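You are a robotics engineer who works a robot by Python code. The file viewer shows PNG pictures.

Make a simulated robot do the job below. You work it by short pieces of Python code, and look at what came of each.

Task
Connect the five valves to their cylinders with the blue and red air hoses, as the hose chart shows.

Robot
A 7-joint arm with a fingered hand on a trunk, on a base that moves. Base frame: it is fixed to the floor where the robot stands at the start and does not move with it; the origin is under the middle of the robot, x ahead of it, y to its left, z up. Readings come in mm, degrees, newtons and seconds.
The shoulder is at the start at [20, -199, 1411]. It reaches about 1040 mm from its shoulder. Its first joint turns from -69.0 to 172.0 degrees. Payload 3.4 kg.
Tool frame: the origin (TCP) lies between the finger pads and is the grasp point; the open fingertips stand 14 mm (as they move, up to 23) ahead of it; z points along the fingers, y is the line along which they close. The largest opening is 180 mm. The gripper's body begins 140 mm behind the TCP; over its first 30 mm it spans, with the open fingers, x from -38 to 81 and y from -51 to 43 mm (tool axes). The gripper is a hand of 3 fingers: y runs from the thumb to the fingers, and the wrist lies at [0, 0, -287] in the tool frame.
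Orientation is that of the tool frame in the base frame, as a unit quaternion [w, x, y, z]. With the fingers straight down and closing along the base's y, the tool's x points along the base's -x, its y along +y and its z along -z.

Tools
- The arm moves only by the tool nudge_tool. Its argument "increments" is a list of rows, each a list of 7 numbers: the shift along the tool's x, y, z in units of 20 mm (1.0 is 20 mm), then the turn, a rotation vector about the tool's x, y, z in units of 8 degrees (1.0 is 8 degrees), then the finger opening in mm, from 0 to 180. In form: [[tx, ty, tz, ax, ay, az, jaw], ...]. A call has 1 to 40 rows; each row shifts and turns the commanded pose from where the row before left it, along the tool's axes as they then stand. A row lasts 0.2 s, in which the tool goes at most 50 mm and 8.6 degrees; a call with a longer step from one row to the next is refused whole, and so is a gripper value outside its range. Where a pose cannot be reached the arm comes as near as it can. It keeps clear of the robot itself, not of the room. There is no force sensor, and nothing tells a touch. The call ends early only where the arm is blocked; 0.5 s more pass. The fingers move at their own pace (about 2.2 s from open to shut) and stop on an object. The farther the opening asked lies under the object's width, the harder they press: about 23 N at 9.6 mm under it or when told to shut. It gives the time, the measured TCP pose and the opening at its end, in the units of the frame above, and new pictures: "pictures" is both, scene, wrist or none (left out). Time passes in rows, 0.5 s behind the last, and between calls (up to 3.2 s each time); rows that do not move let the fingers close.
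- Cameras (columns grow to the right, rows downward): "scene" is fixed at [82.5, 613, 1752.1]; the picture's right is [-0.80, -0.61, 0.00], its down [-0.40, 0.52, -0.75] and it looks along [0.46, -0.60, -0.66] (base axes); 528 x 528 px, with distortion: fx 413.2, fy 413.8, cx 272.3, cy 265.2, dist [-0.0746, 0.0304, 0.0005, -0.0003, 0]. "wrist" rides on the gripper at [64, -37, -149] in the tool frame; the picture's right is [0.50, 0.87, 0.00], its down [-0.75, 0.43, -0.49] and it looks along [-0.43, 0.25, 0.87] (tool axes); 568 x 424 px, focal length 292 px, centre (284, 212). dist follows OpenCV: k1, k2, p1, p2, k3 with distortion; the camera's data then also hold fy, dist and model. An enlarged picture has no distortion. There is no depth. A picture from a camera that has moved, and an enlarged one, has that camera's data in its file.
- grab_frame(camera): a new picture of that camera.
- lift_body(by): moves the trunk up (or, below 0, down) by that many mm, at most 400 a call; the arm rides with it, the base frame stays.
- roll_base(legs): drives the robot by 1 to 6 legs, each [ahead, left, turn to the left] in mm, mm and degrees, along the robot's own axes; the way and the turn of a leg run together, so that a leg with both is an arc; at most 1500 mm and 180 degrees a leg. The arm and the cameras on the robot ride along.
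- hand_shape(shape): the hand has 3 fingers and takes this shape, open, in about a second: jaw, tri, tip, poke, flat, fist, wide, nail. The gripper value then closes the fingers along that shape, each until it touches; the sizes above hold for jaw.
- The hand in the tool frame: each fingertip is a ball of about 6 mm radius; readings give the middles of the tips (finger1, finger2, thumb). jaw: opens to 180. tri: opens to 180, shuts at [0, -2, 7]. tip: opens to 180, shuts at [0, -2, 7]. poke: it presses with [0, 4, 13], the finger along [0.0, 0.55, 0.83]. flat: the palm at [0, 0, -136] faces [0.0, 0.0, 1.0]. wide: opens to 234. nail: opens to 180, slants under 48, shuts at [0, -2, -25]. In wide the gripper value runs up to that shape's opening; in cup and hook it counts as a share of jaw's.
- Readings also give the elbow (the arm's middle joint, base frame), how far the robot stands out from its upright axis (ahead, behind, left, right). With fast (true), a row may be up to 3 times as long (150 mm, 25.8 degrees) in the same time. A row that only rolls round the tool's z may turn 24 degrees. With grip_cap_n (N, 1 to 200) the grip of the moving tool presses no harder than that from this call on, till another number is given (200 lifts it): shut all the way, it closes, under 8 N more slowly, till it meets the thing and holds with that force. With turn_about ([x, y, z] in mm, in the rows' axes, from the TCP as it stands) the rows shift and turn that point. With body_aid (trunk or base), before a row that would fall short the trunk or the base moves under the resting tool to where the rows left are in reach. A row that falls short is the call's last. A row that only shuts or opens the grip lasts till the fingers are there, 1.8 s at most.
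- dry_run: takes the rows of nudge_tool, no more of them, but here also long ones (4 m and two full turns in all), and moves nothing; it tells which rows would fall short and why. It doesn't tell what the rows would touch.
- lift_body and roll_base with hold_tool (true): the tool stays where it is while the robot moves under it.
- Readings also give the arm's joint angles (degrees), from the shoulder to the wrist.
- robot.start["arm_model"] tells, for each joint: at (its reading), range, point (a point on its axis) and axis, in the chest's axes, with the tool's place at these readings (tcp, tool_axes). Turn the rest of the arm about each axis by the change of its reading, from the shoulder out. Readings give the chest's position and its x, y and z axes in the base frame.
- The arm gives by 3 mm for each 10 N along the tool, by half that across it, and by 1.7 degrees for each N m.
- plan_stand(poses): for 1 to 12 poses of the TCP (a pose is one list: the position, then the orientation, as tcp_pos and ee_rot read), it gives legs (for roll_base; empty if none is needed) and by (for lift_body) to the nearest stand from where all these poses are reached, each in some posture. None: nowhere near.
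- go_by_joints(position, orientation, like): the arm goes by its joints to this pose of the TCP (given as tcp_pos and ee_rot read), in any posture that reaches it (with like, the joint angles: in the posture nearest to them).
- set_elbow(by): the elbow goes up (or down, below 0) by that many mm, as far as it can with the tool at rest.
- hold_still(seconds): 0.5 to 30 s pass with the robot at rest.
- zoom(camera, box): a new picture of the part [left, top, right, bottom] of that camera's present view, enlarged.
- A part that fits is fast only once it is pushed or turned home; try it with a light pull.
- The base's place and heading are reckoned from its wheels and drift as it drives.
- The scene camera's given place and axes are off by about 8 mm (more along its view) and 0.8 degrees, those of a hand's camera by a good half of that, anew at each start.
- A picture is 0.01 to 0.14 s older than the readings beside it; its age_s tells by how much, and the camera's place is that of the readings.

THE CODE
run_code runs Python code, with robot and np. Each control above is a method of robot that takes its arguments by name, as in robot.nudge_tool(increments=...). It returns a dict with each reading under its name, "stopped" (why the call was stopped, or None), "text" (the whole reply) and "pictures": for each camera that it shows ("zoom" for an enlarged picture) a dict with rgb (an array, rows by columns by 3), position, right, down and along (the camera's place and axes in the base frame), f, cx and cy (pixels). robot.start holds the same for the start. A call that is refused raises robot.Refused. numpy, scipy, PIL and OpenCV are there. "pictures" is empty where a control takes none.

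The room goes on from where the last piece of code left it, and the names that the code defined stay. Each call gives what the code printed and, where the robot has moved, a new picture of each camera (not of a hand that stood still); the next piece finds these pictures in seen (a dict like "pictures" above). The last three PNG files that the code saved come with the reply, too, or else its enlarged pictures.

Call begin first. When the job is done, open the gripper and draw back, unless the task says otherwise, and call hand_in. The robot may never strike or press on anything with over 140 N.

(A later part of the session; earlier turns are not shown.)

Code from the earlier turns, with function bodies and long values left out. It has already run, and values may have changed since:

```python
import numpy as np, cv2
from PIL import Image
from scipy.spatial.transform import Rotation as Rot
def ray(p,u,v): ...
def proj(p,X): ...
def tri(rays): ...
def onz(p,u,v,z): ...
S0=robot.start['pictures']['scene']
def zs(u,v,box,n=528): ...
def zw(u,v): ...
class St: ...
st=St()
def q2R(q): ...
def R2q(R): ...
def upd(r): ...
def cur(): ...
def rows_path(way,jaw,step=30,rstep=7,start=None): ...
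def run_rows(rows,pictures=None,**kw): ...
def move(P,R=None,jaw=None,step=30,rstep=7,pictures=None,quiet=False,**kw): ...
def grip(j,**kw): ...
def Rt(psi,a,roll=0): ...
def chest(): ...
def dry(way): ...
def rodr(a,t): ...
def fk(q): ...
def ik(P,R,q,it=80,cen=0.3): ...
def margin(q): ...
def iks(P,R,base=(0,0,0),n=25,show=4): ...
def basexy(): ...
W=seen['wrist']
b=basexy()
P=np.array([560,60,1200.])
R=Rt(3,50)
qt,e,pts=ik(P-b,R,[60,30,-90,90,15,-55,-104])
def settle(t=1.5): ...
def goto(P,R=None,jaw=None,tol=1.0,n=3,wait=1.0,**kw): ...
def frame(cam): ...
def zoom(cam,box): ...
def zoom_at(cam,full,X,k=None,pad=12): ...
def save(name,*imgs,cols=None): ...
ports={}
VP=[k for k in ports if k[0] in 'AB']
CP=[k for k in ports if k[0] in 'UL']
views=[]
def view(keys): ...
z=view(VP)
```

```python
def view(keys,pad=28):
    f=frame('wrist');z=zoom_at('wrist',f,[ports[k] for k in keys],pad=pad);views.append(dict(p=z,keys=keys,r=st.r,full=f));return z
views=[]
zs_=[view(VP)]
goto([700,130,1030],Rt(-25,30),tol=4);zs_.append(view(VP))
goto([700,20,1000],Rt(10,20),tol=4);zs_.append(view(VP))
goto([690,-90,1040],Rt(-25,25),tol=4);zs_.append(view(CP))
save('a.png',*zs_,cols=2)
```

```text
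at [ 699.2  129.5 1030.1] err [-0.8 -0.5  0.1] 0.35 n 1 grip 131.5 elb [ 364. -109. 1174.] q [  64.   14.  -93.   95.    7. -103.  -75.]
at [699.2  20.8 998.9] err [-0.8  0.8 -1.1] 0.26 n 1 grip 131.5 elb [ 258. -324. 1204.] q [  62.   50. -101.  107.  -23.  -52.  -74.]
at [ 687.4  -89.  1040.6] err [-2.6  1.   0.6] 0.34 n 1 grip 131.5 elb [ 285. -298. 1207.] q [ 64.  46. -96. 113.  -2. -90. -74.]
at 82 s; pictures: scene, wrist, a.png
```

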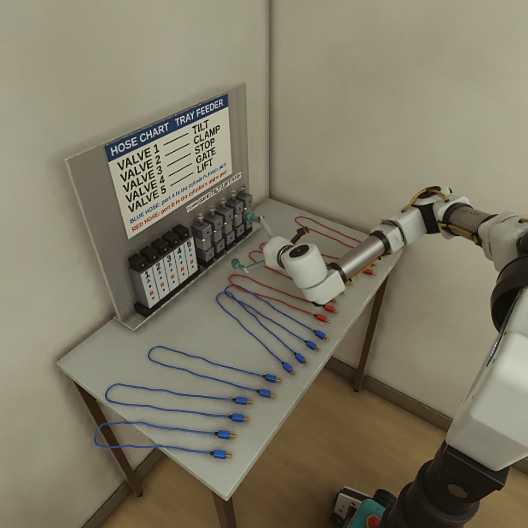

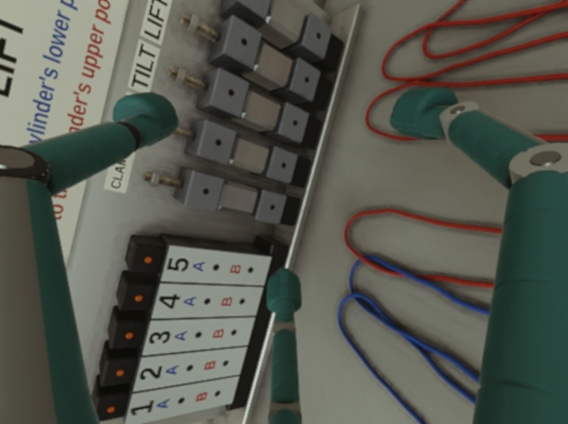

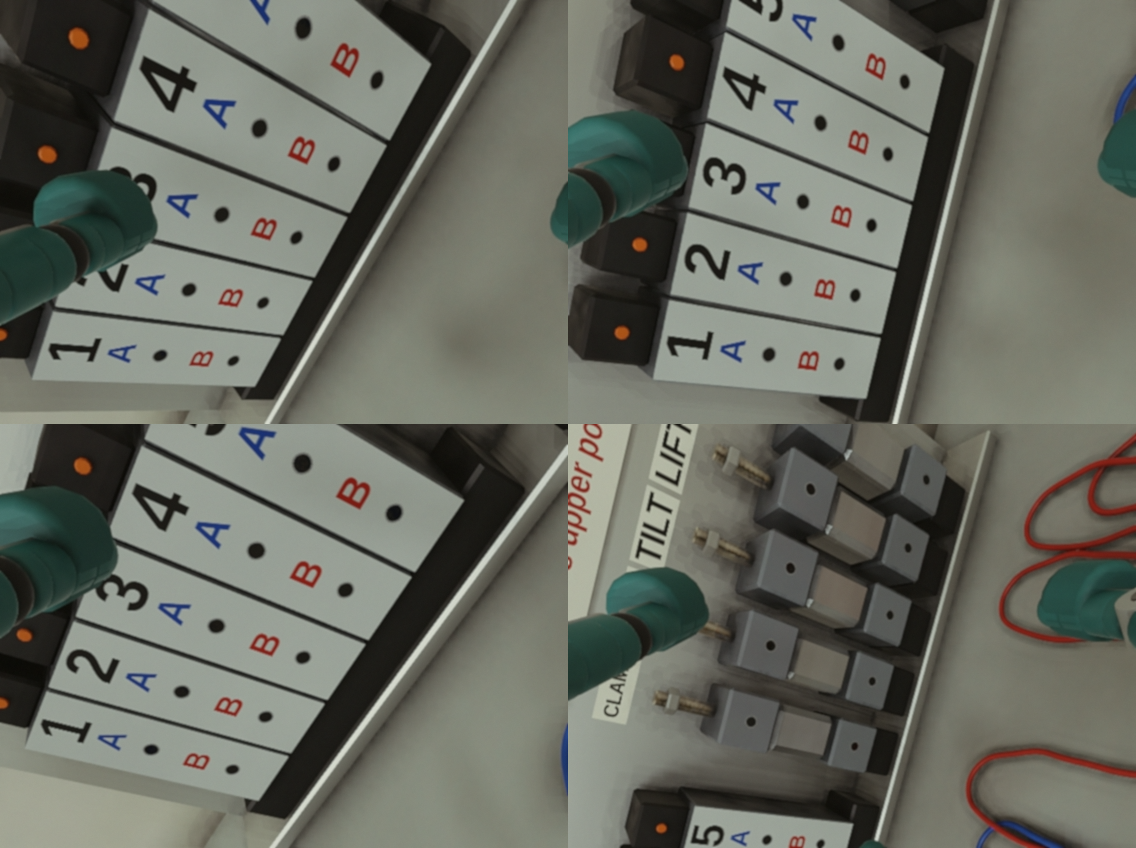

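```python
def view2():
    f=frame('wrist');out=[]
    for keys in (VP,CP):
        uv=proj(f,[ports[k] for k in keys]);ins=(uv[:,0]>5)&(uv[:,0]<563)&(uv[:,1]>5)&(uv[:,1]<419)
        if ins.sum()>=3:
            z=zoom_at('wrist',f,[ports[k] for k,i in zip(keys,ins) if i],pad=20);views.append(dict(p=z,keys=keys,r=st.r,full=f));out.append(z)
    return out
zs_=view2()
goto([700,-190,1010],Rt(-15,20),tol=4);zs_+=view2()
goto([700,-150,1040],Rt(-15,25,-50),tol=4);zs_+=view2()
goto([700,-60,1060],Rt(-15,30,45),tol=4);zs_+=view2()
goto([700,120,1060],Rt(-5,25,50),tol=4);zs_+=view2()
goto([700,80,1040],Rt(0,25,-50),tol=4);zs_+=view2()
goto([650,0,1060],Rt(-10,35),tol=4);zs_+=view2()
print(len(views))
save('a.png',*[cv2.resize(z['rgb'],None,fx=.5,fy=.5,interpolation=cv2.INTER_AREA) for z in zs_],cols=4)
```

```text
at [ 701.9 -191.6 1009.9] err [ 1.9 -1.6 -0.1] 0.70 n 1 grip 131.5 elb [ 204. -364. 1226.] q [ 60.  61. -98. 107. -16. -63. -70.]
at [ 698.6 -148.9 1040.9] err [-1.4  1.1  0.9] 0.75 n 1 grip 131.5 elb [ 299. -290. 1234.] q [  72.   44. -109.  106.   -4.  -95. -113.]
at [ 700.6  -61.3 1057.3] err [ 0.6 -1.3 -2.7] 0.35 n 1 grip 131.5 elb [ 197. -363. 1205.] q [ 51.  60. -81. 114. -13. -48. -41.]
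at [ 700.7  119.2 1060.3] err [ 0.7 -0.8  0.3] 0.27 n 2 grip 131.5 elb [ 269. -269. 1141.] q [ 50.  40. -82. 109. -21. -54. -39.]
at [ 703.2   79.6 1040.6] err [ 3.2 -0.4  0.6] 0.50 n 1 grip 131.5 elb [ 372. -164. 1230.] q [  75.   22. -115.  102.    0.  -98. -113.]
at [ 649.3   -1.  1061.4] err [-0.7 -1.   1.4] 0.25 n 1 grip 131.5 elb [ 292. -295. 1226.] q [ 67.  46. -92. 125.  10. -87. -85.]
17
at 105 s; pictures: scene, wrist, a.png
```

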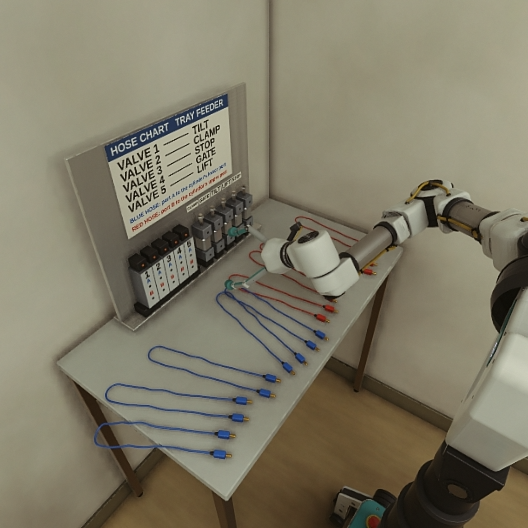

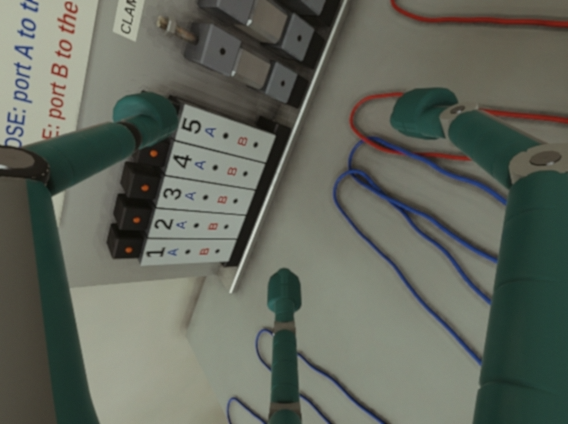

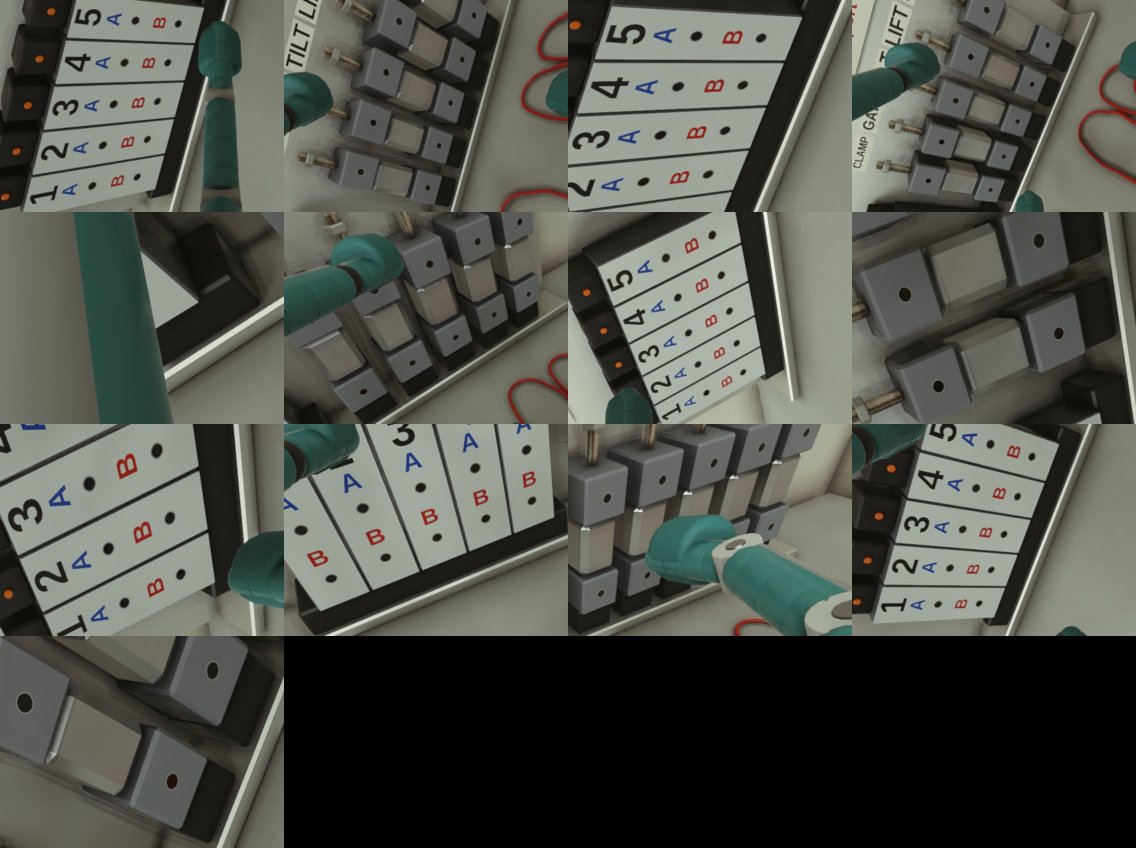

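```python
from scipy.optimize import least_squares
from scipy import ndimage as ndi
PSI=3.0
def bframe(psi): 
    ps=np.radians(psi);return np.array([np.cos(ps),np.sin(ps),0]),np.array([-np.sin(ps),np.cos(ps),0]),np.array([0,0,1.])
def rect(p,X,e1,e2,h1,h2,s=8):
    a=np.arange(-h1*s,h1*s+1)/s;b=np.arange(-h2*s,h2*s+1)/s
    A,B=np.meshgrid(a,b);Pw=X+A[...,None]*e1+B[...,None]*e2
    uv=proj(p,Pw.reshape(-1,3)).reshape(A.shape+(2,)).astype(np.float32)
    return cv2.remap(p['rgb'],uv[...,0]-PIXOFF,uv[...,1]-PIXOFF,cv2.INTER_LINEAR,borderValue=(255,0,255))
PIXOFF=0.5   # pixel index i has its centre at i+0.5
def find_hole(p,X,srch=10,s=8,rad=3.2):
    n,l,u=bframe(PSI);h=srch+6
    im=rect(p,X,-l,-u,h,h,s).astype(np.float32)
    g=im.max(2)
    k=int(5.6*s);yy,xx=np.mgrid[-k:k+1,-k:k+1];rr=np.hypot(xx,yy)/s
    T=np.clip((rr-rad)/0.5+0.5,0,1).astype(np.float32)
    m=cv2.matchTemplate(g,T,cv2.TM_CCOEFF_NORMED)
    m[~np.isfinite(m)]=0
    j,i=np.unravel_index(np.argmax(m),m.shape);sc=m[j,i]
    if not(0<j<m.shape[0]-1 and 0<i<m.shape[1]-1): return None,0
    di=0.5*(m[j,i-1]-m[j,i+1])/(m[j,i-1]-2*sc+m[j,i+1]);dj=0.5*(m[j-1,i]-m[j+1,i])/(m[j-1,i]-2*sc+m[j+1,i])
    a=(i+di+k)/s-h;b=(j+dj+k)/s-h
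    return X-l*a-u*b,float(sc)
obs=[]
for vi,v in enumerate(views):
    s_=''
    for k in v['keys']:
        uv=proj(v['p'],ports[k])
        if not(0<uv[0]<568 and 0<uv[1]<424): continue
        Y,sc=find_hole(v['p'],ports[k],srch=12)
        if sc>0.85:
            obs.append((vi,k,proj(v['p'],Y)));d=Y-ports[k];s_+=' %s(%.1f,%.1f|%.2f)'%(k,d[1],d[2],sc)
    print(vi,s_)
print(len(obs))
```

```text
0  A1(-6.8,10.4|0.95) B1(-7.0,11.9|0.95) A2(-6.0,10.9|0.96) A3(-5.1,11.4|0.95) A4(-3.9,11.9|0.95) A5(-2.7,12.3|0.95)
1  A1(-1.9,9.2|0.94) B1(-2.1,9.8|0.95) A2(-1.8,9.6|0.95) B2(-2.0,10.3|0.95) A3(-1.5,10.0|0.95) B3(-1.7,10.7|0.95) A4(-1.1,10.4|0.95) B4(-1.3,11.3|0.95) A5(-0.6,10.8|0.95) B5(-0.8,11.7|0.95)
2  A1(-8.0,8.2|0.95) B1(-8.3,9.4|0.95) A2(-7.6,8.5|0.95) B2(-7.8,9.8|0.95) A3(-7.1,8.8|0.95) B3(-7.3,10.1|0.95) A4(-6.4,9.0|0.95) B4(-6.6,10.5|0.95) A5(-5.6,9.3|0.95) B5(-5.8,10.9|0.95)
3  U1(-2.2,9.2|0.96) L1(-2.6,11.7|0.94) U2(-1.2,9.6|0.96) L2(-1.6,12.3|0.95) U3(-0.2,10.0|0.96) U4(1.1,10.5|0.96)
4  A1(-2.7,6.6|0.94) B1(-2.9,7.0|0.94) A2(-3.0,7.1|0.94) B2(-3.2,7.6|0.94) A3(-3.2,7.5|0.94) B3(-3.4,8.1|0.94) A4(-3.3,8.0|0.94) B4(-3.6,8.7|0.95) A5(-3.2,8.4|0.94) B5(-3.5,9.2|0.95)
5  U1(-2.2,9.2|0.98) L1(-2.6,11.7|0.97) U2(-1.2,9.7|0.98) L2(-1.7,12.3|0.97) U3(-0.1,10.1|0.98) U4(1.2,10.5|0.98)
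6  A2(-6.8,6.7|0.94) B2(-7.0,7.3|0.94) A3(-7.0,7.0|0.94) B3(-7.2,7.7|0.94) A4(-7.1,7.3|0.94) B4(-7.4,8.1|0.94) A5(-7.1,7.6|0.95) B5(-7.3,8.5|0.95)
7  U1(-6.2,8.1|0.97) L1(-6.6,10.7|0.95) U2(-5.4,8.4|0.97) L2(-5.8,11.1|0.96) U3(-4.5,8.7|0.98) L3(-4.9,11.5|0.96) U4(-3.5,9.1|0.98) L4(-3.9,11.9|0.96) U5(-2.4,9.3|0.98) L5(-2.7,12.2|0.97)
8 
9 
10  A1(-7.0,3.1|0.95) B1(-7.2,3.8|0.95) A2(-7.0,3.4|0.95) B2(-7.3,4.2|0.95) A3(-7.0,3.8|0.95) B3(-7.2,4.6|0.95) A4(-6.8,4.1|0.95) B4(-7.1,5.1|0.95) A5(-6.5,4.4|0.95) B5(-6.8,5.5|0.95)
11  U1(-5.0,4.8|0.99) L1(-5.5,7.8|0.99) U2(-3.9,5.2|0.98) L2(-4.4,8.3|0.98)
12  A1(-4.2,3.2|0.95) B1(-4.4,4.2|0.95) A2(-3.8,3.4|0.95) B2(-4.0,4.5|0.95) A3(-3.3,3.7|0.95) B3(-3.5,4.9|0.95)
13 
14 
15  A1(-4.6,10.0|0.95) B1(-4.7,10.8|0.95) A2(-4.5,10.4|0.95) B2(-4.6,11.3|0.95) A3(-4.2,10.8|0.95) B3(-4.3,11.8|0.95) A4(-3.8,11.2|0.95) B4(-4.0,12.3|0.95) A5(-3.3,11.6|0.95)
16  U1(-1.4,12.0|0.97)
96
at 105 s; pictures: none, as the robot has not moved
```

```python
def corr(p,x):
    Rc=np.stack([p['right'],p['down'],p['along']],1).astype(float)
    U,_,Vt=np.linalg.svd(Rc);Rc=U@Vt
    R2=Rc@Rot.from_rotvec(np.radians(x[3:6])).as_matrix()
    q=dict(p);q['position']=np.array(p['position'])+Rc@x[:3];q['right'],q['down'],q['along']=R2.T
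    return q
PK=list(ports)
def ba(obs,xw):
    def res(x):
        P={k:x[6+3*i:9+3*i] for i,k in enumerate(PK)}
        cams={vi:corr(views[vi]['p'],x[:6]) for vi in set(o[0] for o in obs)}
        out=[]
        for vi,k,uv in obs:
            c=cams[vi];d=(P[k]-c['position'])@c['along'];out+=list((proj(c,P[k])-uv)*d/c['f'])
        out+=list(x[:3]/50)+list(x[3:6]/5)+list((x[6:]-np.concatenate([ports[k] for k in PK]))/300)
        return np.array(out)
    s=least_squares(res,np.r_[xw,np.concatenate([ports[k] for k in PK])],loss='soft_l1',f_scale=0.7)
    return s.x[:6],{k:s.x[6+3*i:9+3*i] for i,k in enumerate(PK)},s.fun[:2*len(obs)].reshape(-1,2)
XW=np.zeros(6)
for it in range(2):
    XW,P_,rs=ba(obs,XW)
    print('XW',XW,'rms',np.sqrt((rs**2).mean()))
    if it==1: break
    sh=np.median([P_[k]-ports[k] for k in PK],0);print(sh)
    for k in PK: ports[k]=P_[k] if k in VP else ports[k]+sh
    obs=[]
    for vi,v in enumerate(views):
        c=corr(v['p'],XW)
        for k in v['keys']:
            uv=proj(c,ports[k])
            if not(0<uv[0]<568 and 0<uv[1]<424): continue
            Y,sc=find_hole(c,ports[k],srch=7)
            if sc>0.88: obs.append((vi,k,proj(c,Y)))
ports.update(P_)
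for vi in range(len(views)):
    m=[i for i,o in enumerate(obs) if o[0]==vi]
    if m: print(vi,len(m),rs[m].mean(0),rs[m].std(0))
for k in PK: print(k,ports[k],sum(o[1]==k for o in obs))
```

```text
XW [-3.59  2.99  4.54 -0.12  0.23  0.33] rms 0.3593616758669984
[8.65 2.71 4.89]
XW [-3.34  4.58  4.02  0.1   0.23  0.38] rms 0.5000343531819579
0 10 [-0.58 -0.14] [0.16 0.14]
1 10 [0.12 1.49] [0.18 0.32]
2 10 [-0.32  0.11] [0.03 0.1 ]
3 9 [ 0.17 -0.28] [0.16 0.06]
4 10 [ 0.05 -0.38] [0.02 0.07]
5 9 [ 0.22 -0.26] [0.17 0.07]
6 8 [0.1  0.52] [0.06 0.1 ]
7 10 [0.05 0.26] [0.12 0.14]
9 8 [-1.13 -1.13] [0.37 0.29]
10 10 [-0.17 -0.11] [0.14 0.12]
11 4 [0.32 0.26] [0.09 0.05]
12 6 [-0.32 -0.21] [0.1  0.06]
13 10 [0.56 0.09] [0.12 0.11]
14 8 [-0.    0.32] [0.12 0.21]
15 10 [ 0.34 -0.06] [0.05 0.12]
16 3 [ 0.26 -0.11] [0.1  0.04]
A1 [834.09 182.1  990.31] 8
B1 [833.86 181.95 945.22] 8
U1 [ 848.93  -57.73 1023.44] 6
L1 [848.65 -57.92 937.85] 7
A2 [836.86 142.32 990.17] 9
B2 [836.6  142.17 945.05] 9
U2 [ 851.88 -109.99 1023.56] 5
L2 [ 851.61 -110.12  937.92] 7
A3 [839.11 102.25 990.24] 9
B3 [838.82 102.08 945.13] 9
U3 [ 854.23 -162.07 1023.51] 5
L3 [ 854.01 -162.21  938.01] 4
A4 [841.29  62.12 990.36] 8
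B4 [841.08  61.94 945.3 ] 8
U4 [ 857.17 -214.16 1023.63] 5
L4 [ 857.26 -214.44  937.87] 4
A5 [843.57  22.06 990.42] 8
B5 [843.34  21.89 945.36] 8
U5 [ 859.96 -266.83 1023.5 ] 3
L5 [ 860.12 -266.59  938.19] 5
at 105 s; pictures: none, as the robot has not moved
```

```python
def grid(g):
    psi,x0,y0,zA,dAB,pv,dx,dy,zU,dUL,pc=g
    n,l,u=bframe(psi);O=np.array([x0,y0,0]);P={}
    for i in range(5):
        P['A%d'%(i+1)]=O-l*pv*i+u*zA;P['B%d'%(i+1)]=O-l*pv*i+u*(zA-dAB)
        P['U%d'%(i+1)]=O+n*dx-l*(dy+pc*i)+u*zU;P['L%d'%(i+1)]=O+n*dx-l*(dy+pc*i)+u*(zU-dUL)
    return P
grp={};gi=[]
for v in views:
    key=tuple(np.round(v['p']['position'],1));gi.append(grp.setdefault(key,len(grp)))
def res(x):
    P=grid(x[6:17]);e=x[17:].reshape(-1,6)
    cams={vi:corr(corr(views[vi]['p'],e[gi[vi]]),x[:6]) for vi in set(o[0] for o in obs)}
    out=[]
    for vi,k,uv in obs:
        c=cams[vi];d=(P[k]-c['position'])@c['along'];out+=list((proj(c,P[k])-uv)*d/c['f']/0.05)
    return np.r_[out,x[:3]/5,x[3:6]/0.5,(e[:,:3]/0.5).ravel(),(e[:,3:]/0.1).ravel()]
s=least_squares(res,np.r_[XW,[3.2,834,182,990.3,45,40,1.5,240,1023.5,85.6,52.2],np.zeros(6*len(grp))],loss='soft_l1',f_scale=2)
XW=s.x[:6];G=s.x[6:17].copy();print('XW',XW,'G',G,'rms',np.sqrt((s.fun[:2*len(obs)]**2).mean())*0.05)
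print(s.x[17:].reshape(-1,6))
cov=np.linalg.inv(s.jac.T@s.jac);print(np.sqrt(np.diag(cov))[:17])
ports=grid(G);PSI=G[0]
goto([560,-50,1100],Rt(3,45),jaw=40,tol=4)
f=frame('scene');sobs=[];zs_=[]
for keys in (VP,CP):
    z=zoom_at('scene',f,[ports[k] for k in keys],k=6);zs_.append(z)
    for k in keys:
        Y,sc=find_hole(z,ports[k],srch=19)
        print(k,None if Y is None else Y-ports[k],'%.2f'%sc)
        if sc>0.8: sobs.append((z,k,proj(z,Y)))
save('a.png',*zs_)
```

```text
XW [-0.9   3.95  3.24 -0.06 -0.06  0.28] G [   3.39  832.8   181.65  990.22   45.11   40.1    -0.05  240.58 1023.31   85.22   52.14] rms 0.01881859940271658
[[-0.08  0.34 -0.42 -0.01 -0.07  0.01]
 [-0.12  0.26  1.31 -0.08  0.07 -0.01]
 [-0.42  0.21  0.07 -0.03  0.   -0.04]
 [ 0.18 -0.32  0.3   0.08  0.02  0.1 ]
 [-0.19 -0.21  0.92 -0.03  0.01 -0.04]
 [-0.45 -0.73 -0.48  0.03 -0.05  0.02]
 [ 0.39 -0.19  0.05 -0.   -0.06  0.01]
 [-0.32 -0.04 -0.55  0.   -0.05 -0.06]
 [ 0.38  0.36 -0.27 -0.04  0.08  0.02]
 [ 0.74  0.25 -0.3   0.08  0.04  0.  ]]
[0.47 0.61 0.66 0.05 0.04 0.05 0.06 1.03 0.52 0.4  0.08 0.07 0.06 0.42 0.39 0.15 0.09]
at [ 560.5  -49.9 1100.5] err [0.5 0.1 0.5] 0.37 n 2 grip 40.3 elb [ 197. -387. 1282.] q [  72.   67.  -87.  143.   30.  -77. -100.]
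A1 [  0.43  -7.19 -12.  ] 0.88
B1 [  0.4   -6.77 -12.46] 0.89
A2 [  0.46  -7.84 -12.64] 0.89
B2 [  0.44  -7.42 -13.12] 0.89
A3 [  0.51  -8.52 -13.3 ] 0.89
B3 [  0.48  -8.09 -13.77] 0.89
A4 [  0.55  -9.28 -13.97] 0.89
B4 [  0.52  -8.72 -14.36] 0.89
A5 [  0.59 -10.01 -14.63] 0.89
B5 [  0.56  -9.44 -14.98] 0.89
U1 [  0.7  -11.79 -15.34] 0.96
L1 [  0.63 -10.66 -16.18] 0.96
U2 [  0.76 -12.73 -16.08] 0.95
L2 [  0.7  -11.78 -17.03] 0.95
U3 [  0.82 -13.9  -16.97] 0.95
L3 [  0.76 -12.8  -17.88] 0.96
U4 [  0.89 -14.94 -17.71] 0.95
L4 [  0.83 -13.96 -18.78] 0.96
U5 [  0.96 -16.27 -18.65] 0.95
L5 None 0.00
at 110 s; pictures: scene, wrist, a.png
```

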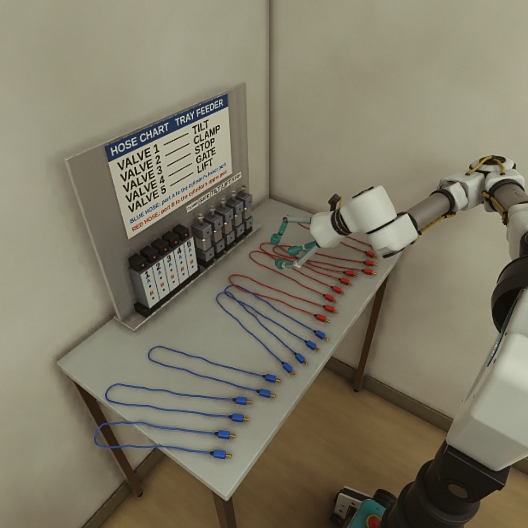

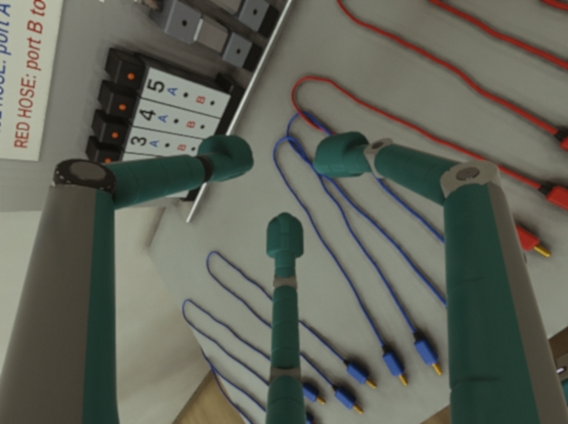

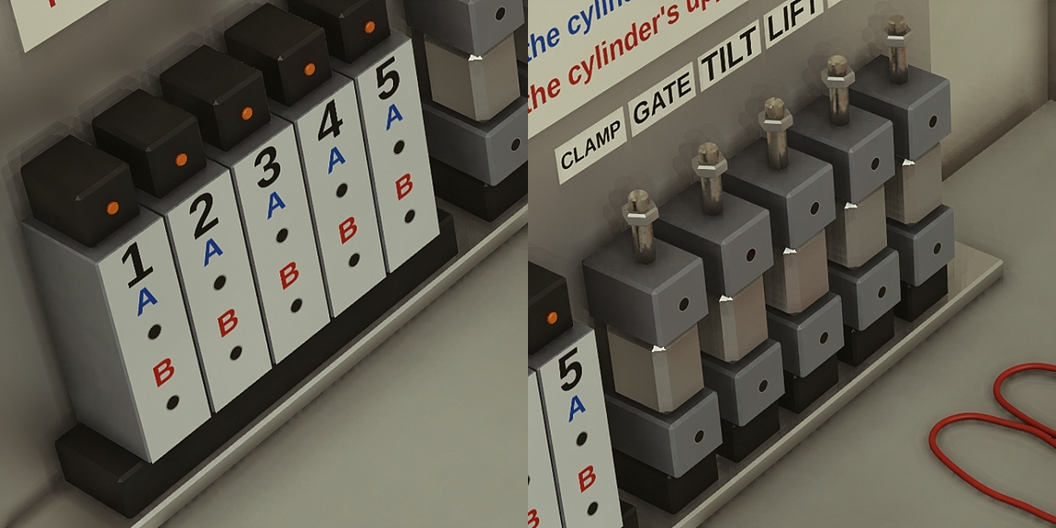

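```python
def fullG(y): return np.r_[y[0],y[1],y[2],y[3],45,40,0,240,y[3]+33,85,52]
def res2(x): return res(np.r_[x[:6],fullG(x[6:10]),x[10:]])
s=least_squares(res2,np.r_[XW,G[:4],np.zeros(6*len(grp))],loss='soft_l1',f_scale=2)
XW=s.x[:6];G=fullG(s.x[6:10]);print('XW',XW,'G',G,'rms',np.sqrt((s.fun[:2*len(obs)]**2).mean())*0.05)
ports=grid(G);PSI=G[0]
def ress(x):
    out=[]
    for z,k,uv in sobs:
        c=corr(z,x);d=(ports[k]-c['position'])@c['along'];out+=list((proj(c,ports[k])-uv)*d/c['f']/0.05)
    return np.r_[out,x[:3]/12,x[3:]/1.0]
s=least_squares(ress,np.zeros(6));XS=s.x;print('XS',XS,np.sqrt((s.fun[:-6]**2).mean())*.05,np.sqrt(np.diag(np.linalg.inv(s.jac.T@s.jac))))
def cal(p): 
    return corr(p,XS if (p.get('cam')=='scene' or p['rgb'].shape[0]==528) else XW)
SC=cal(S0)
for n,a in [('nearL',(228,499)),('nearR',(404,249)),('farL',(57,361)),('farR',(270,198))]:
    print(n,onz(SC,*a,875))
dry([([520,60,1050],Rt(-60,65)),([480,60,1000],Rt(-170,60))]);
```

```text
XW [-0.83  4.12  3.35 -0.06 -0.06  0.27] G [   3.39  832.1   181.25  990.41   45.     40.      0.    240.   1023.41   85.     52.  ] rms 0.019129713343133427
XS [-8.87 -0.77  2.37  0.35  0.03 -0.53] 0.03226179918570621 [0.49 0.46 0.24 0.02 0.02 0.01]
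nearL [343.44 422.57 875.  ]
nearR [ 403.5  -544.63  875.  ]
farL [916.23 450.63 875.  ]
farR [ 969.43 -518.95  875.  ]
every row is in reach
fingertips at the last pose, as now bent (base frame): [[481.0, 82.0, 988.0], [490.0, 37.0, 987.0], [451.0, 54.0, 1008.0]]
at 110 s; pictures: scene, wrist
```

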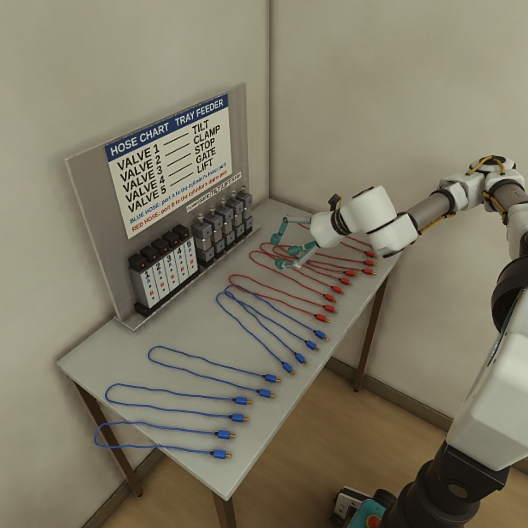

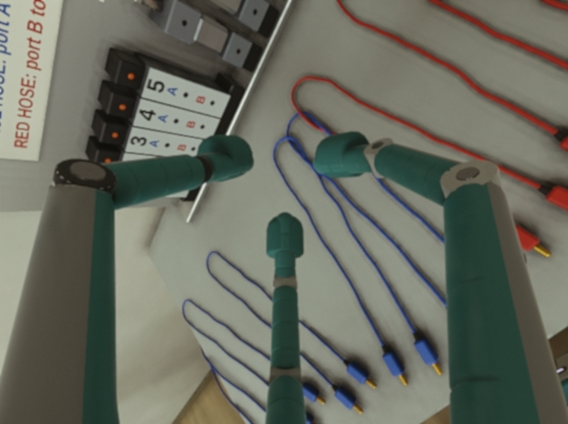

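```python
def interp(keys,ds=25,da=6):
    way=[]
    for A,B in zip(keys[:-1],keys[1:]):
        A=np.array(A,float);B=np.array(B,float)
        if len(A)==5:A=np.r_[A,0]
        if len(B)==5:B=np.r_[B,0]
        n=int(max(1,np.ceil(np.linalg.norm(B[:3]-A[:3])/ds),np.ceil(np.linalg.norm(B[3:]-A[3:])/da)))
        for i in range(1,n+1):
            c=A+(B-A)*i/n;way.append((c[:3],Rt(*c[3:])))
    return way
def follow(keys,jaw=None,ds=25,da=6,check=True):
    if jaw is not None: st.jaw=jaw
    way=interp(keys,ds,da);rows=rows_path(way,st.jaw,step=45,rstep=8.4)
    if check:
        rr=rows if len(rows)<=40 else rows_path(way[1::2]+[way[-1]],st.jaw,step=400,rstep=90) if len(rows)<=78 else rows_path(way[3::4]+[way[-1]],st.jaw,step=400,rstep=90)
        t=robot.dry_run(increments=rr)['text']
        if 'every row is in reach' not in t: print('DRY:',t);return False
    r=run_rows(rows);p,_=cur()
    print('followed to',p,'elb',np.round(r['elbow']),'q',np.round(r['joint angles']))
    return not r.get('stopped')
ok=follow([[560,-50,1100,3,45],[520,20,1050,-80,70],[440,0,990,-177,65]],jaw=110)
if ok: goto([430,-30,940],Rt(-177,65),tol=3)
```

```text
followed to [437.5  -0.5 991.2] elb [ 339. -269. 1353.] q [  94.   40. -104.  107.  112.  -90.   61.]
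at [429.1 -29.9 941.7] err [-0.9  0.1  1.7] 0.43 n 2 grip 109.6 elb [ 324. -286. 1328.] q [  90.   44. -106.  108.  106.  -86.   60.]
at 120 s; pictures: scene, wrist
```

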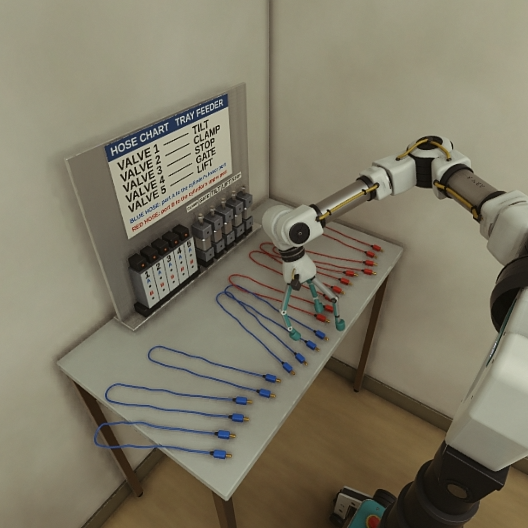

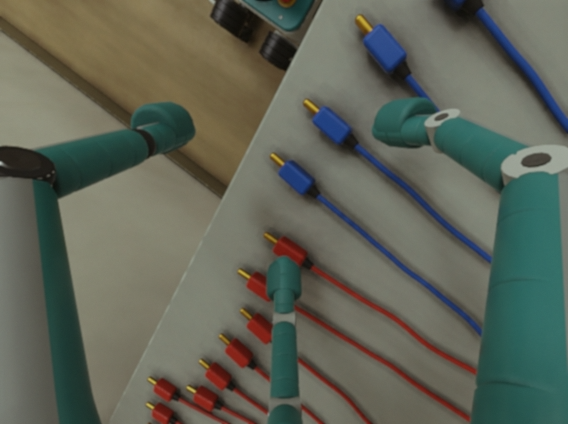

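```python
Xp=onz(cal(seen['wrist']),296,178,882);print(Xp)
pv=[]
def shot(cam,X,k=6):
    f=frame(cam);return cal(zoom_at(cam,f,X+ (np.array(f['position'])-cal(f)['position']),k=k))
def shot(cam,X,k=6,f=None):
    if f is None: f=frame(cam)
    f['cam']=cam
    return cal(zoom_at(cam,cal(f),X,k=k))
pv.append(shot('wrist',Xp,5));pv.append(shot('scene',Xp))
goto([425,-60,935],Rt(-177,85),tol=3);pv.append(shot('wrist',Xp,5))
goto([440,-70,945],Rt(-130,55),tol=3);pv.append(shot('wrist',Xp,5))
save('a.png',*pv,cols=2)
```

```text
[420.3  -40.29 882.  ]
at [424.2 -59.7 933.7] err [-0.8  0.3 -1.3] 0.25 n 1 grip 109.6 elb [ 259. -350. 1332.] q [  90.   57. -110.  128.   81.  -76.   70.]
at [438.1 -70.4 945.1] err [-1.9 -0.4  0.1] 0.34 n 1 grip 109.6 elb [ 365. -225. 1334.] q [  89.   32. -113.  105.   97. -101.   23.]
at 126 s; pictures: scene, wrist, a.png
```

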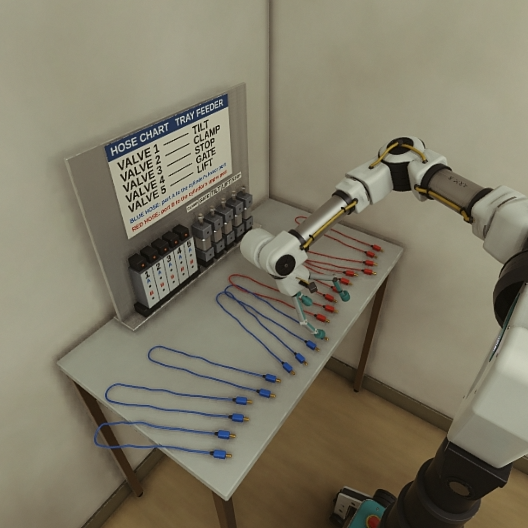

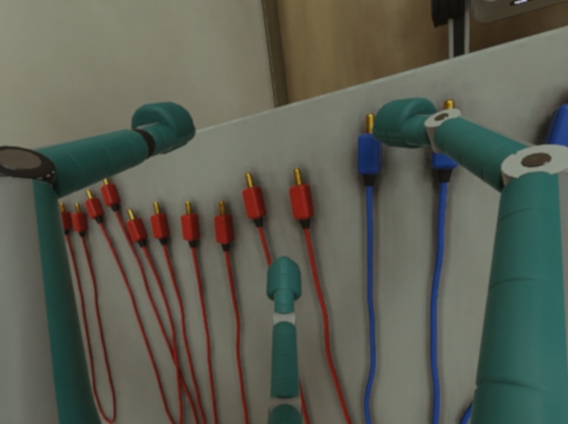

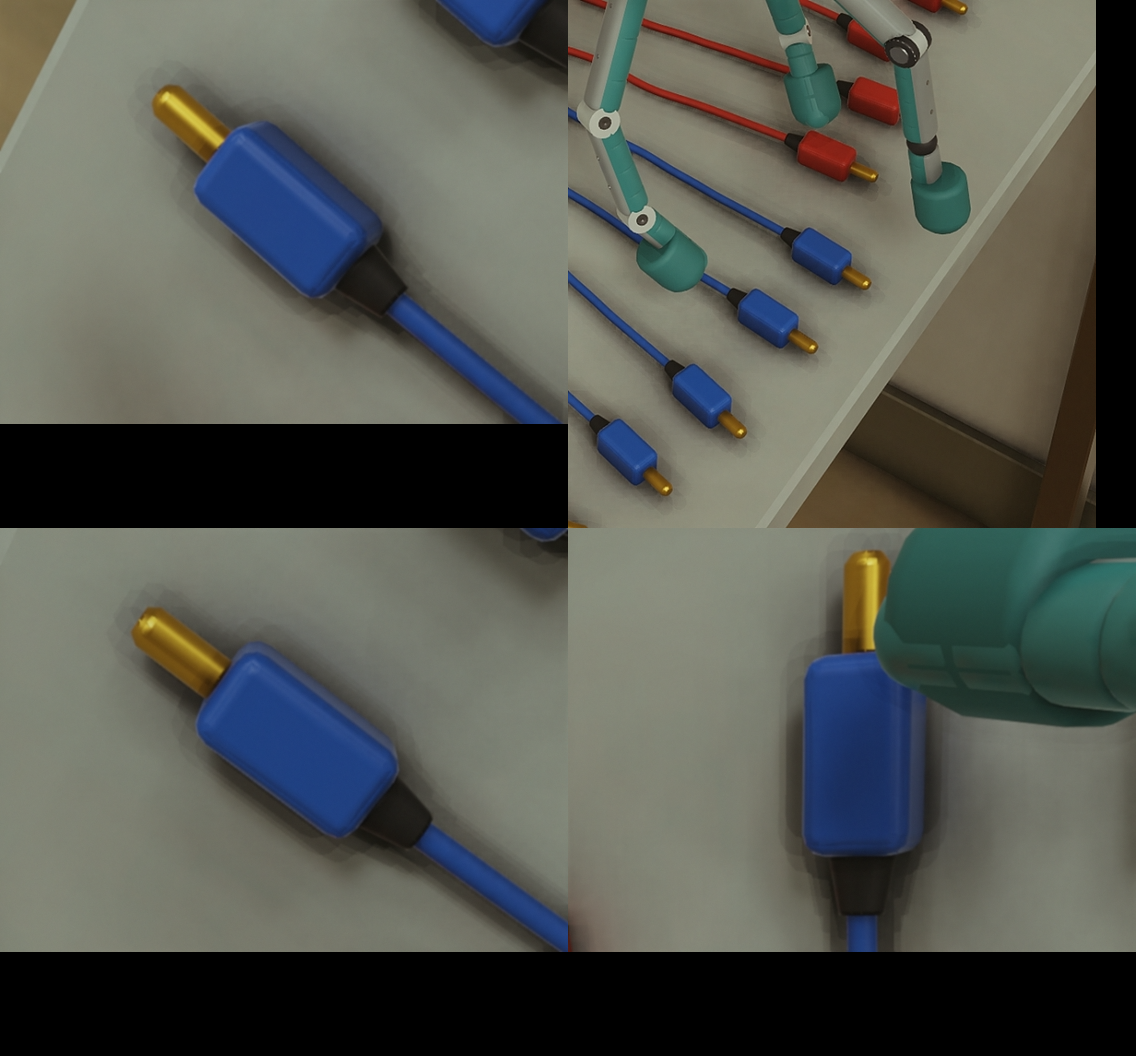

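```python
from skimage import measure
```

```text
Traceback (most recent call last):
  File "code21", line 2, in <module>
    from skimage import measure
ModuleNotFoundError: No module named 'skimage'
at 126 s; pictures: none, as the robot has not moved
```

```python
for nm,i,pts in [('w',0,[(280,210),(330,170),(190,120),(175,125),(370,285),(100,300),(330,310),(480,360)]),('s',1,[(255,255),(290,278),(260,155),(100,265),(222,238),(200,330),(30,90)]),('w3',3,[(450,70),(350,120),(480,150)])]:
    print(nm,[tuple(int(c) for c in pv[i]['rgb'][v,u]) for u,v in pts])
im=seen['wrist']['rgb'];print([tuple(int(c) for c in im[v,u]) for u,v in [(301,203),(254,202),(298,177),(400,30)]])
```

```text
w [(35, 67, 133), (63, 62, 59), (211, 192, 72), (121, 85, 21), (33, 31, 27), (127, 128, 113), (59, 55, 45), (33, 55, 107)]
s [(35, 66, 127), (129, 91, 22), (143, 36, 25), (56, 109, 100), (30, 28, 23), (31, 46, 86), (135, 136, 122)]
w3 [(46, 90, 83), (40, 69, 60), (36, 53, 45)]
[(126, 30, 20), (132, 39, 29), (153, 127, 51), (92, 77, 53)]
at 126 s; pictures: none, as the robot has not moved
```

```python
def chans(rgb):
    f=cv2.GaussianBlur(rgb.astype(np.float32),(0,0),0.8);R,G_,B=f[...,0],f[...,1],f[...,2];S=R+G_+B+20
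    d={}
    d['blue']=(B-0.5*(R+G_),((B-G_)/S>0.085)&((B-R)/S>0.16))
    d['red']=(R-0.5*(G_+B),((R-G_)/S>0.25)&((G_-B)<0.42*(R-G_)))
    d['gold']=(0.5*(R+G_)-B,((G_-B)/S>0.17)&(R>G_)&((G_-B)>0.7*(R-G_)))
    teal=((G_-R)/S>0.09)&((B-G_)/S<0.04)
    return d,teal
def samp(a,uv): return ndi.map_coordinates(a.astype(np.float32),[uv[...,1],uv[...,0]],order=1,mode='nearest')
def edges(p,col,X,rad=32,step=3):
    d,teal=chans(p['rgb']);out={}
    dep=(X-p['position'])@p['along'];sc=p['f']/dep;c=proj(p,X);H,Wd=teal.shape
    w=max(2.5,0.6*sc)
    for nm in (col,'gold'):
        val,m=d[nm];m=cv2.morphologyEx(m.astype(np.uint8),cv2.MORPH_OPEN,np.ones((2,2),np.uint8));m=cv2.morphologyEx(m,cv2.MORPH_CLOSE,np.ones((3,3),np.uint8))
        cs,_=cv2.findContours(m,cv2.RETR_EXTERNAL,cv2.CHAIN_APPROX_NONE);pts=[];nr=[]
        ms=cv2.GaussianBlur(m.astype(np.float32),(0,0),max(1.2,0.3*sc));gy,gx=np.gradient(ms)
        other=d['gold' if nm==col else col][1]
        for cc in cs:
            if cv2.contourArea(cc)<2.5*sc*sc: continue
            q=cc[::max(1,int(sc*0.6)),0].astype(float);q=q[(np.linalg.norm(q-c,axis=1)<rad*sc)&(q[:,0]>3)&(q[:,1]>3)&(q[:,0]<Wd-4)&(q[:,1]<H-4)]
            if not len(q): continue
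            n=-np.stack([samp(gx,q),samp(gy,q)],1);n/=np.linalg.norm(n,axis=1)[:,None]+1e-9
            bad=np.zeros(len(q),bool)
            for k in (0.8,1.4,2.0): bad|=(samp(teal,q+n*w*k)>0.3)|(samp(other,q+n*w*k)>0.3)
            t=np.linspace(-w,w,21);pr=samp(val,q[:,None]+n[:,None]*t[None,:,None])
            g=-np.gradient(pr,axis=1);g=np.clip(g,0,None)**3;tt=(g*t).sum(1)/(g.sum(1)+1e-9)
            q=q+n*tt[:,None];pts.append(q[~bad]);nr.append(n[~bad])
        out['pin' if nm=='gold' else 'body']=(np.vstack(pts)+PIXOFF) if pts else np.zeros((0,2))
    return out
DIM=np.array([24.,15.,12.,2.,13.,3.,1.5])  # L,W,H,r,pin length,pin radius,tip rounding ; plug frame: x along pin, origin body centre
def sdf_body(X,D):
    q=np.abs(X)-(D[:3]/2-D[3]);return np.linalg.norm(np.maximum(q,0),axis=-1)+np.minimum(q.max(-1),0)-D[3]
def sdf_pin(X,D):
    q=np.stack([np.abs(X[...,0]-(D[0]/2+D[4]/2-3))-(D[4]/2+3-D[6]),np.hypot(X[...,1],X[...,2])-(D[5]-D[6])],-1)
    return np.linalg.norm(np.maximum(q,0),axis=-1)+np.minimum(q.max(-1),0)-D[6]
def raymin(f,o,d,D):
    t0=-(d@o);lo=t0-40;hi=t0+40
    for i in range(24):
        a=lo+(hi-lo)*0.382;b=lo+(hi-lo)*0.618
        m=f(o+d*a[:,None],D)<f(o+d*b[:,None],D);hi=np.where(m,b,hi);lo=np.where(m,lo,a)
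    return f(o+d*((lo+hi)/2)[:,None],D)
def rays(p,uv):
    d=np.outer((uv[:,0]-p['cx'])/p['f'],p['right'])+np.outer((uv[:,1]-p['cy'])/p['f'],p['down'])+p['along']
    return d/np.linalg.norm(d,axis=1)[:,None]
def plug_res(p,E,C,R,D,dc=0):
    o=R.T@(p['position']+dc-C);out=[]
    for nm,f in (('body',sdf_body),('pin',sdf_pin)):
        out.append(raymin(f,o,rays(p,E[nm])@R,D) if len(E[nm]) else np.zeros(0))
    return np.concatenate(out)
def Rz(a): return Rot.from_euler('z',a,degrees=True).as_matrix()
def draw_plug(p,C,R,D=None,E=None):
    D=DIM if D is None else D
    im=p['rgb'].copy();h=D[:3]/2
    def L(a,b,col):
        u=proj(p,[C+R@np.array(a,float),C+R@np.array(b,float)])-PIXOFF;cv2.line(im,tuple(np.round(u[0]*16).astype(int)),tuple(np.round(u[1]*16).astype(int)),col,1,cv2.LINE_AA,4)
    for ax in range(3):
        for s1 in (-1,1):
            for s2 in (-1,1):
                a=np.zeros(3);a[(ax+1)%3]=s1;a[(ax+2)%3]=s2;b=a.copy();a[ax]=-1;b[ax]=1;L(a*h,b*h,(255,255,255))
    L([h[0],0,0],[h[0]+D[4],0,0],(255,0,255))
    for k in range(16):
        t0,t1=k*np.pi/8,(k+1)*np.pi/8;L([h[0]+D[4],D[5]*np.cos(t0),D[5]*np.sin(t0)],[h[0]+D[4],D[5]*np.cos(t1),D[5]*np.sin(t1)],(255,0,255))
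    if E:
        for nm,col in (('body',(0,255,0)),('pin',(0,255,255))):
            for u in E[nm]: cv2.circle(im,tuple(np.round(u-PIXOFF).astype(int)),1,col,-1)
    return im
Es=[edges(p,'blue',Xp,rad=30) for p in pv]
def rs_(x,keep=None):
    R=Rz(x[3]);out=[]
    for i,(p,E) in enumerate(zip(pv,Es)): out.append(plug_res(p,E,x[:3],R,x[4:11],x[11+3*i:14+3*i])/0.1)
    return np.concatenate(out+[x[11:]/np.repeat([.5,3,.5,.5],3)*3,(x[4:11]-DIM)/2])
x=np.r_[Xp,-170,DIM,np.zeros(12)]
for fs in (30,8,2):
    x=least_squares(rs_,x,loss='cauchy',f_scale=fs,diff_step=None,x_scale=1.0).x
print(x[:4],x[4:11],x[11:].reshape(4,3))
ims=[]
for i,(p,E) in enumerate(zip(pv,Es)):
    ims.append(draw_plug(p,x[:3]-x[11+3*i:14+3*i],Rz(x[3]),x[4:11],E))
save('a.png',*ims,cols=2)
```

```text
[ 427.89  -34.17  893.66 -183.3 ] [ 31.15   9.1   14.67 -18.61  12.05   2.4    1.19] [[ -3.99  -6.22 -22.48]
 [ 14.08 -22.16 -26.58]
 [  4.46  -0.24 -20.4 ]
 [  0.46   0.18  -9.7 ]]
at 126 s; pictures: a.png
```

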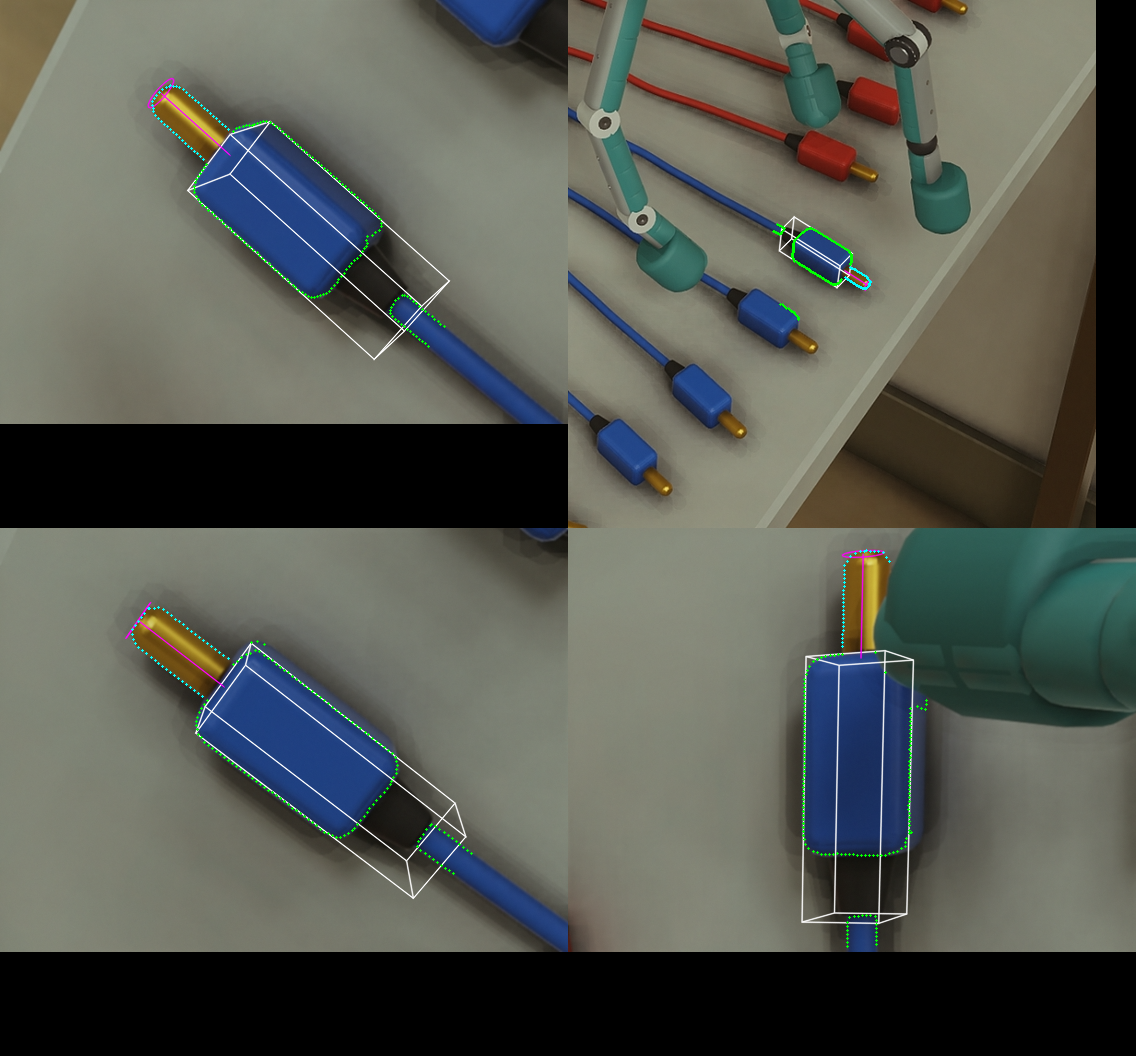

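```python
def rob(r,s): return np.sign(r)*s*np.sqrt(np.log1p((r/s)**2))
def edges(p,col,X,rad=32):
    d,teal=chans(p['rgb']);out={}
    dep=(X-p['position'])@p['along'];sc=p['f']/dep;c=proj(p,X);H,Wd=teal.shape
    w=max(2.5,0.6*sc)
    for nm in (col,'gold'):
        val,m=d[nm];m=cv2.morphologyEx(m.astype(np.uint8),cv2.MORPH_OPEN,np.ones((2,2),np.uint8));m=cv2.morphologyEx(m,cv2.MORPH_CLOSE,np.ones((3,3),np.uint8))
        thick=None
        if nm==col:
            dt=cv2.distanceTransform(m,cv2.DIST_L2,5);thick=cv2.distanceTransform((dt<2.7*sc).astype(np.uint8),cv2.DIST_L2,5)<3.9*sc
        cs,_=cv2.findContours(m,cv2.RETR_EXTERNAL,cv2.CHAIN_APPROX_NONE);pts=[]
        ms=cv2.GaussianBlur(m.astype(np.float32),(0,0),max(1.2,0.3*sc));gy,gx=np.gradient(ms)
        other=d['gold' if nm==col else col][1]
        for cc in cs:
            if cv2.contourArea(cc)<2.5*sc*sc: continue
            q=cc[::max(1,int(sc*0.7)),0].astype(float);q=q[(np.linalg.norm(q-c,axis=1)<rad*sc)&(q[:,0]>3)&(q[:,1]>3)&(q[:,0]<Wd-4)&(q[:,1]<H-4)]
            if thick is not None and len(q): q=q[samp(thick,q)>0.5]
            if not len(q): continue
            n=-np.stack([samp(gx,q),samp(gy,q)],1);n/=np.linalg.norm(n,axis=1)[:,None]+1e-9
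            bad=np.zeros(len(q),bool)
            for k in (0.8,1.4,2.0): bad|=(samp(teal,q+n*w*k)>0.3)|(samp(other,q+n*w*k)>0.3)
            t=np.linspace(-w,w,21);pr=samp(val,q[:,None]+n[:,None]*t[None,:,None])
            g=-np.gradient(pr,axis=1);g=np.clip(g,0,None)**3;tt=(g*t).sum(1)/(g.sum(1)+1e-9)
            q=q+n*tt[:,None];pts.append(q[~bad])
        out['pin' if nm=='gold' else 'body']=(np.vstack(pts)+PIXOFF) if pts else np.zeros((0,2))
    return out
Es=[edges(p,'blue',Xp,rad=30) for p in pv]
def rs_(x,s):
    R=Rz(x[3]);out=[]
    for i,(p,E) in enumerate(zip(pv,Es)): out.append(rob(plug_res(p,E,x[:3],R,x[4:11],x[11+3*i:14+3*i]),s)/0.25)
    return np.concatenate(out+[x[11:]/np.repeat([.5,3,.5,.5],3),(x[4:11]-DIM)/(0.05 if s>1 else 1.5)])
x=np.r_[Xp,-155,DIM,np.zeros(12)]
for fs in (3,0.8,0.2):
    x=least_squares(rs_,x,args=(fs,),diff_step=1e-5,max_nfev=40).x
print(x[:4],x[4:11],x[11:].reshape(4,3))
ims=[]
for i,(p,E) in enumerate(zip(pv,Es)):
    ims.append(draw_plug(p,x[:3]-x[11+3*i:14+3*i],Rz(x[3]),x[4:11],E))
save('a.png',*ims,cols=2)
```

```text
[ 422.02  -36.61  893.37 -183.41] [23.64 11.13 12.88 -0.54 13.41  2.68  1.99] [[-0.32 -0.87  0.32]
 [ 0.44 -2.58  2.44]
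 [ 1.37  0.97  0.14]
 [-1.2  -0.36 -0.11]]
at 126 s; pictures: a.png
```

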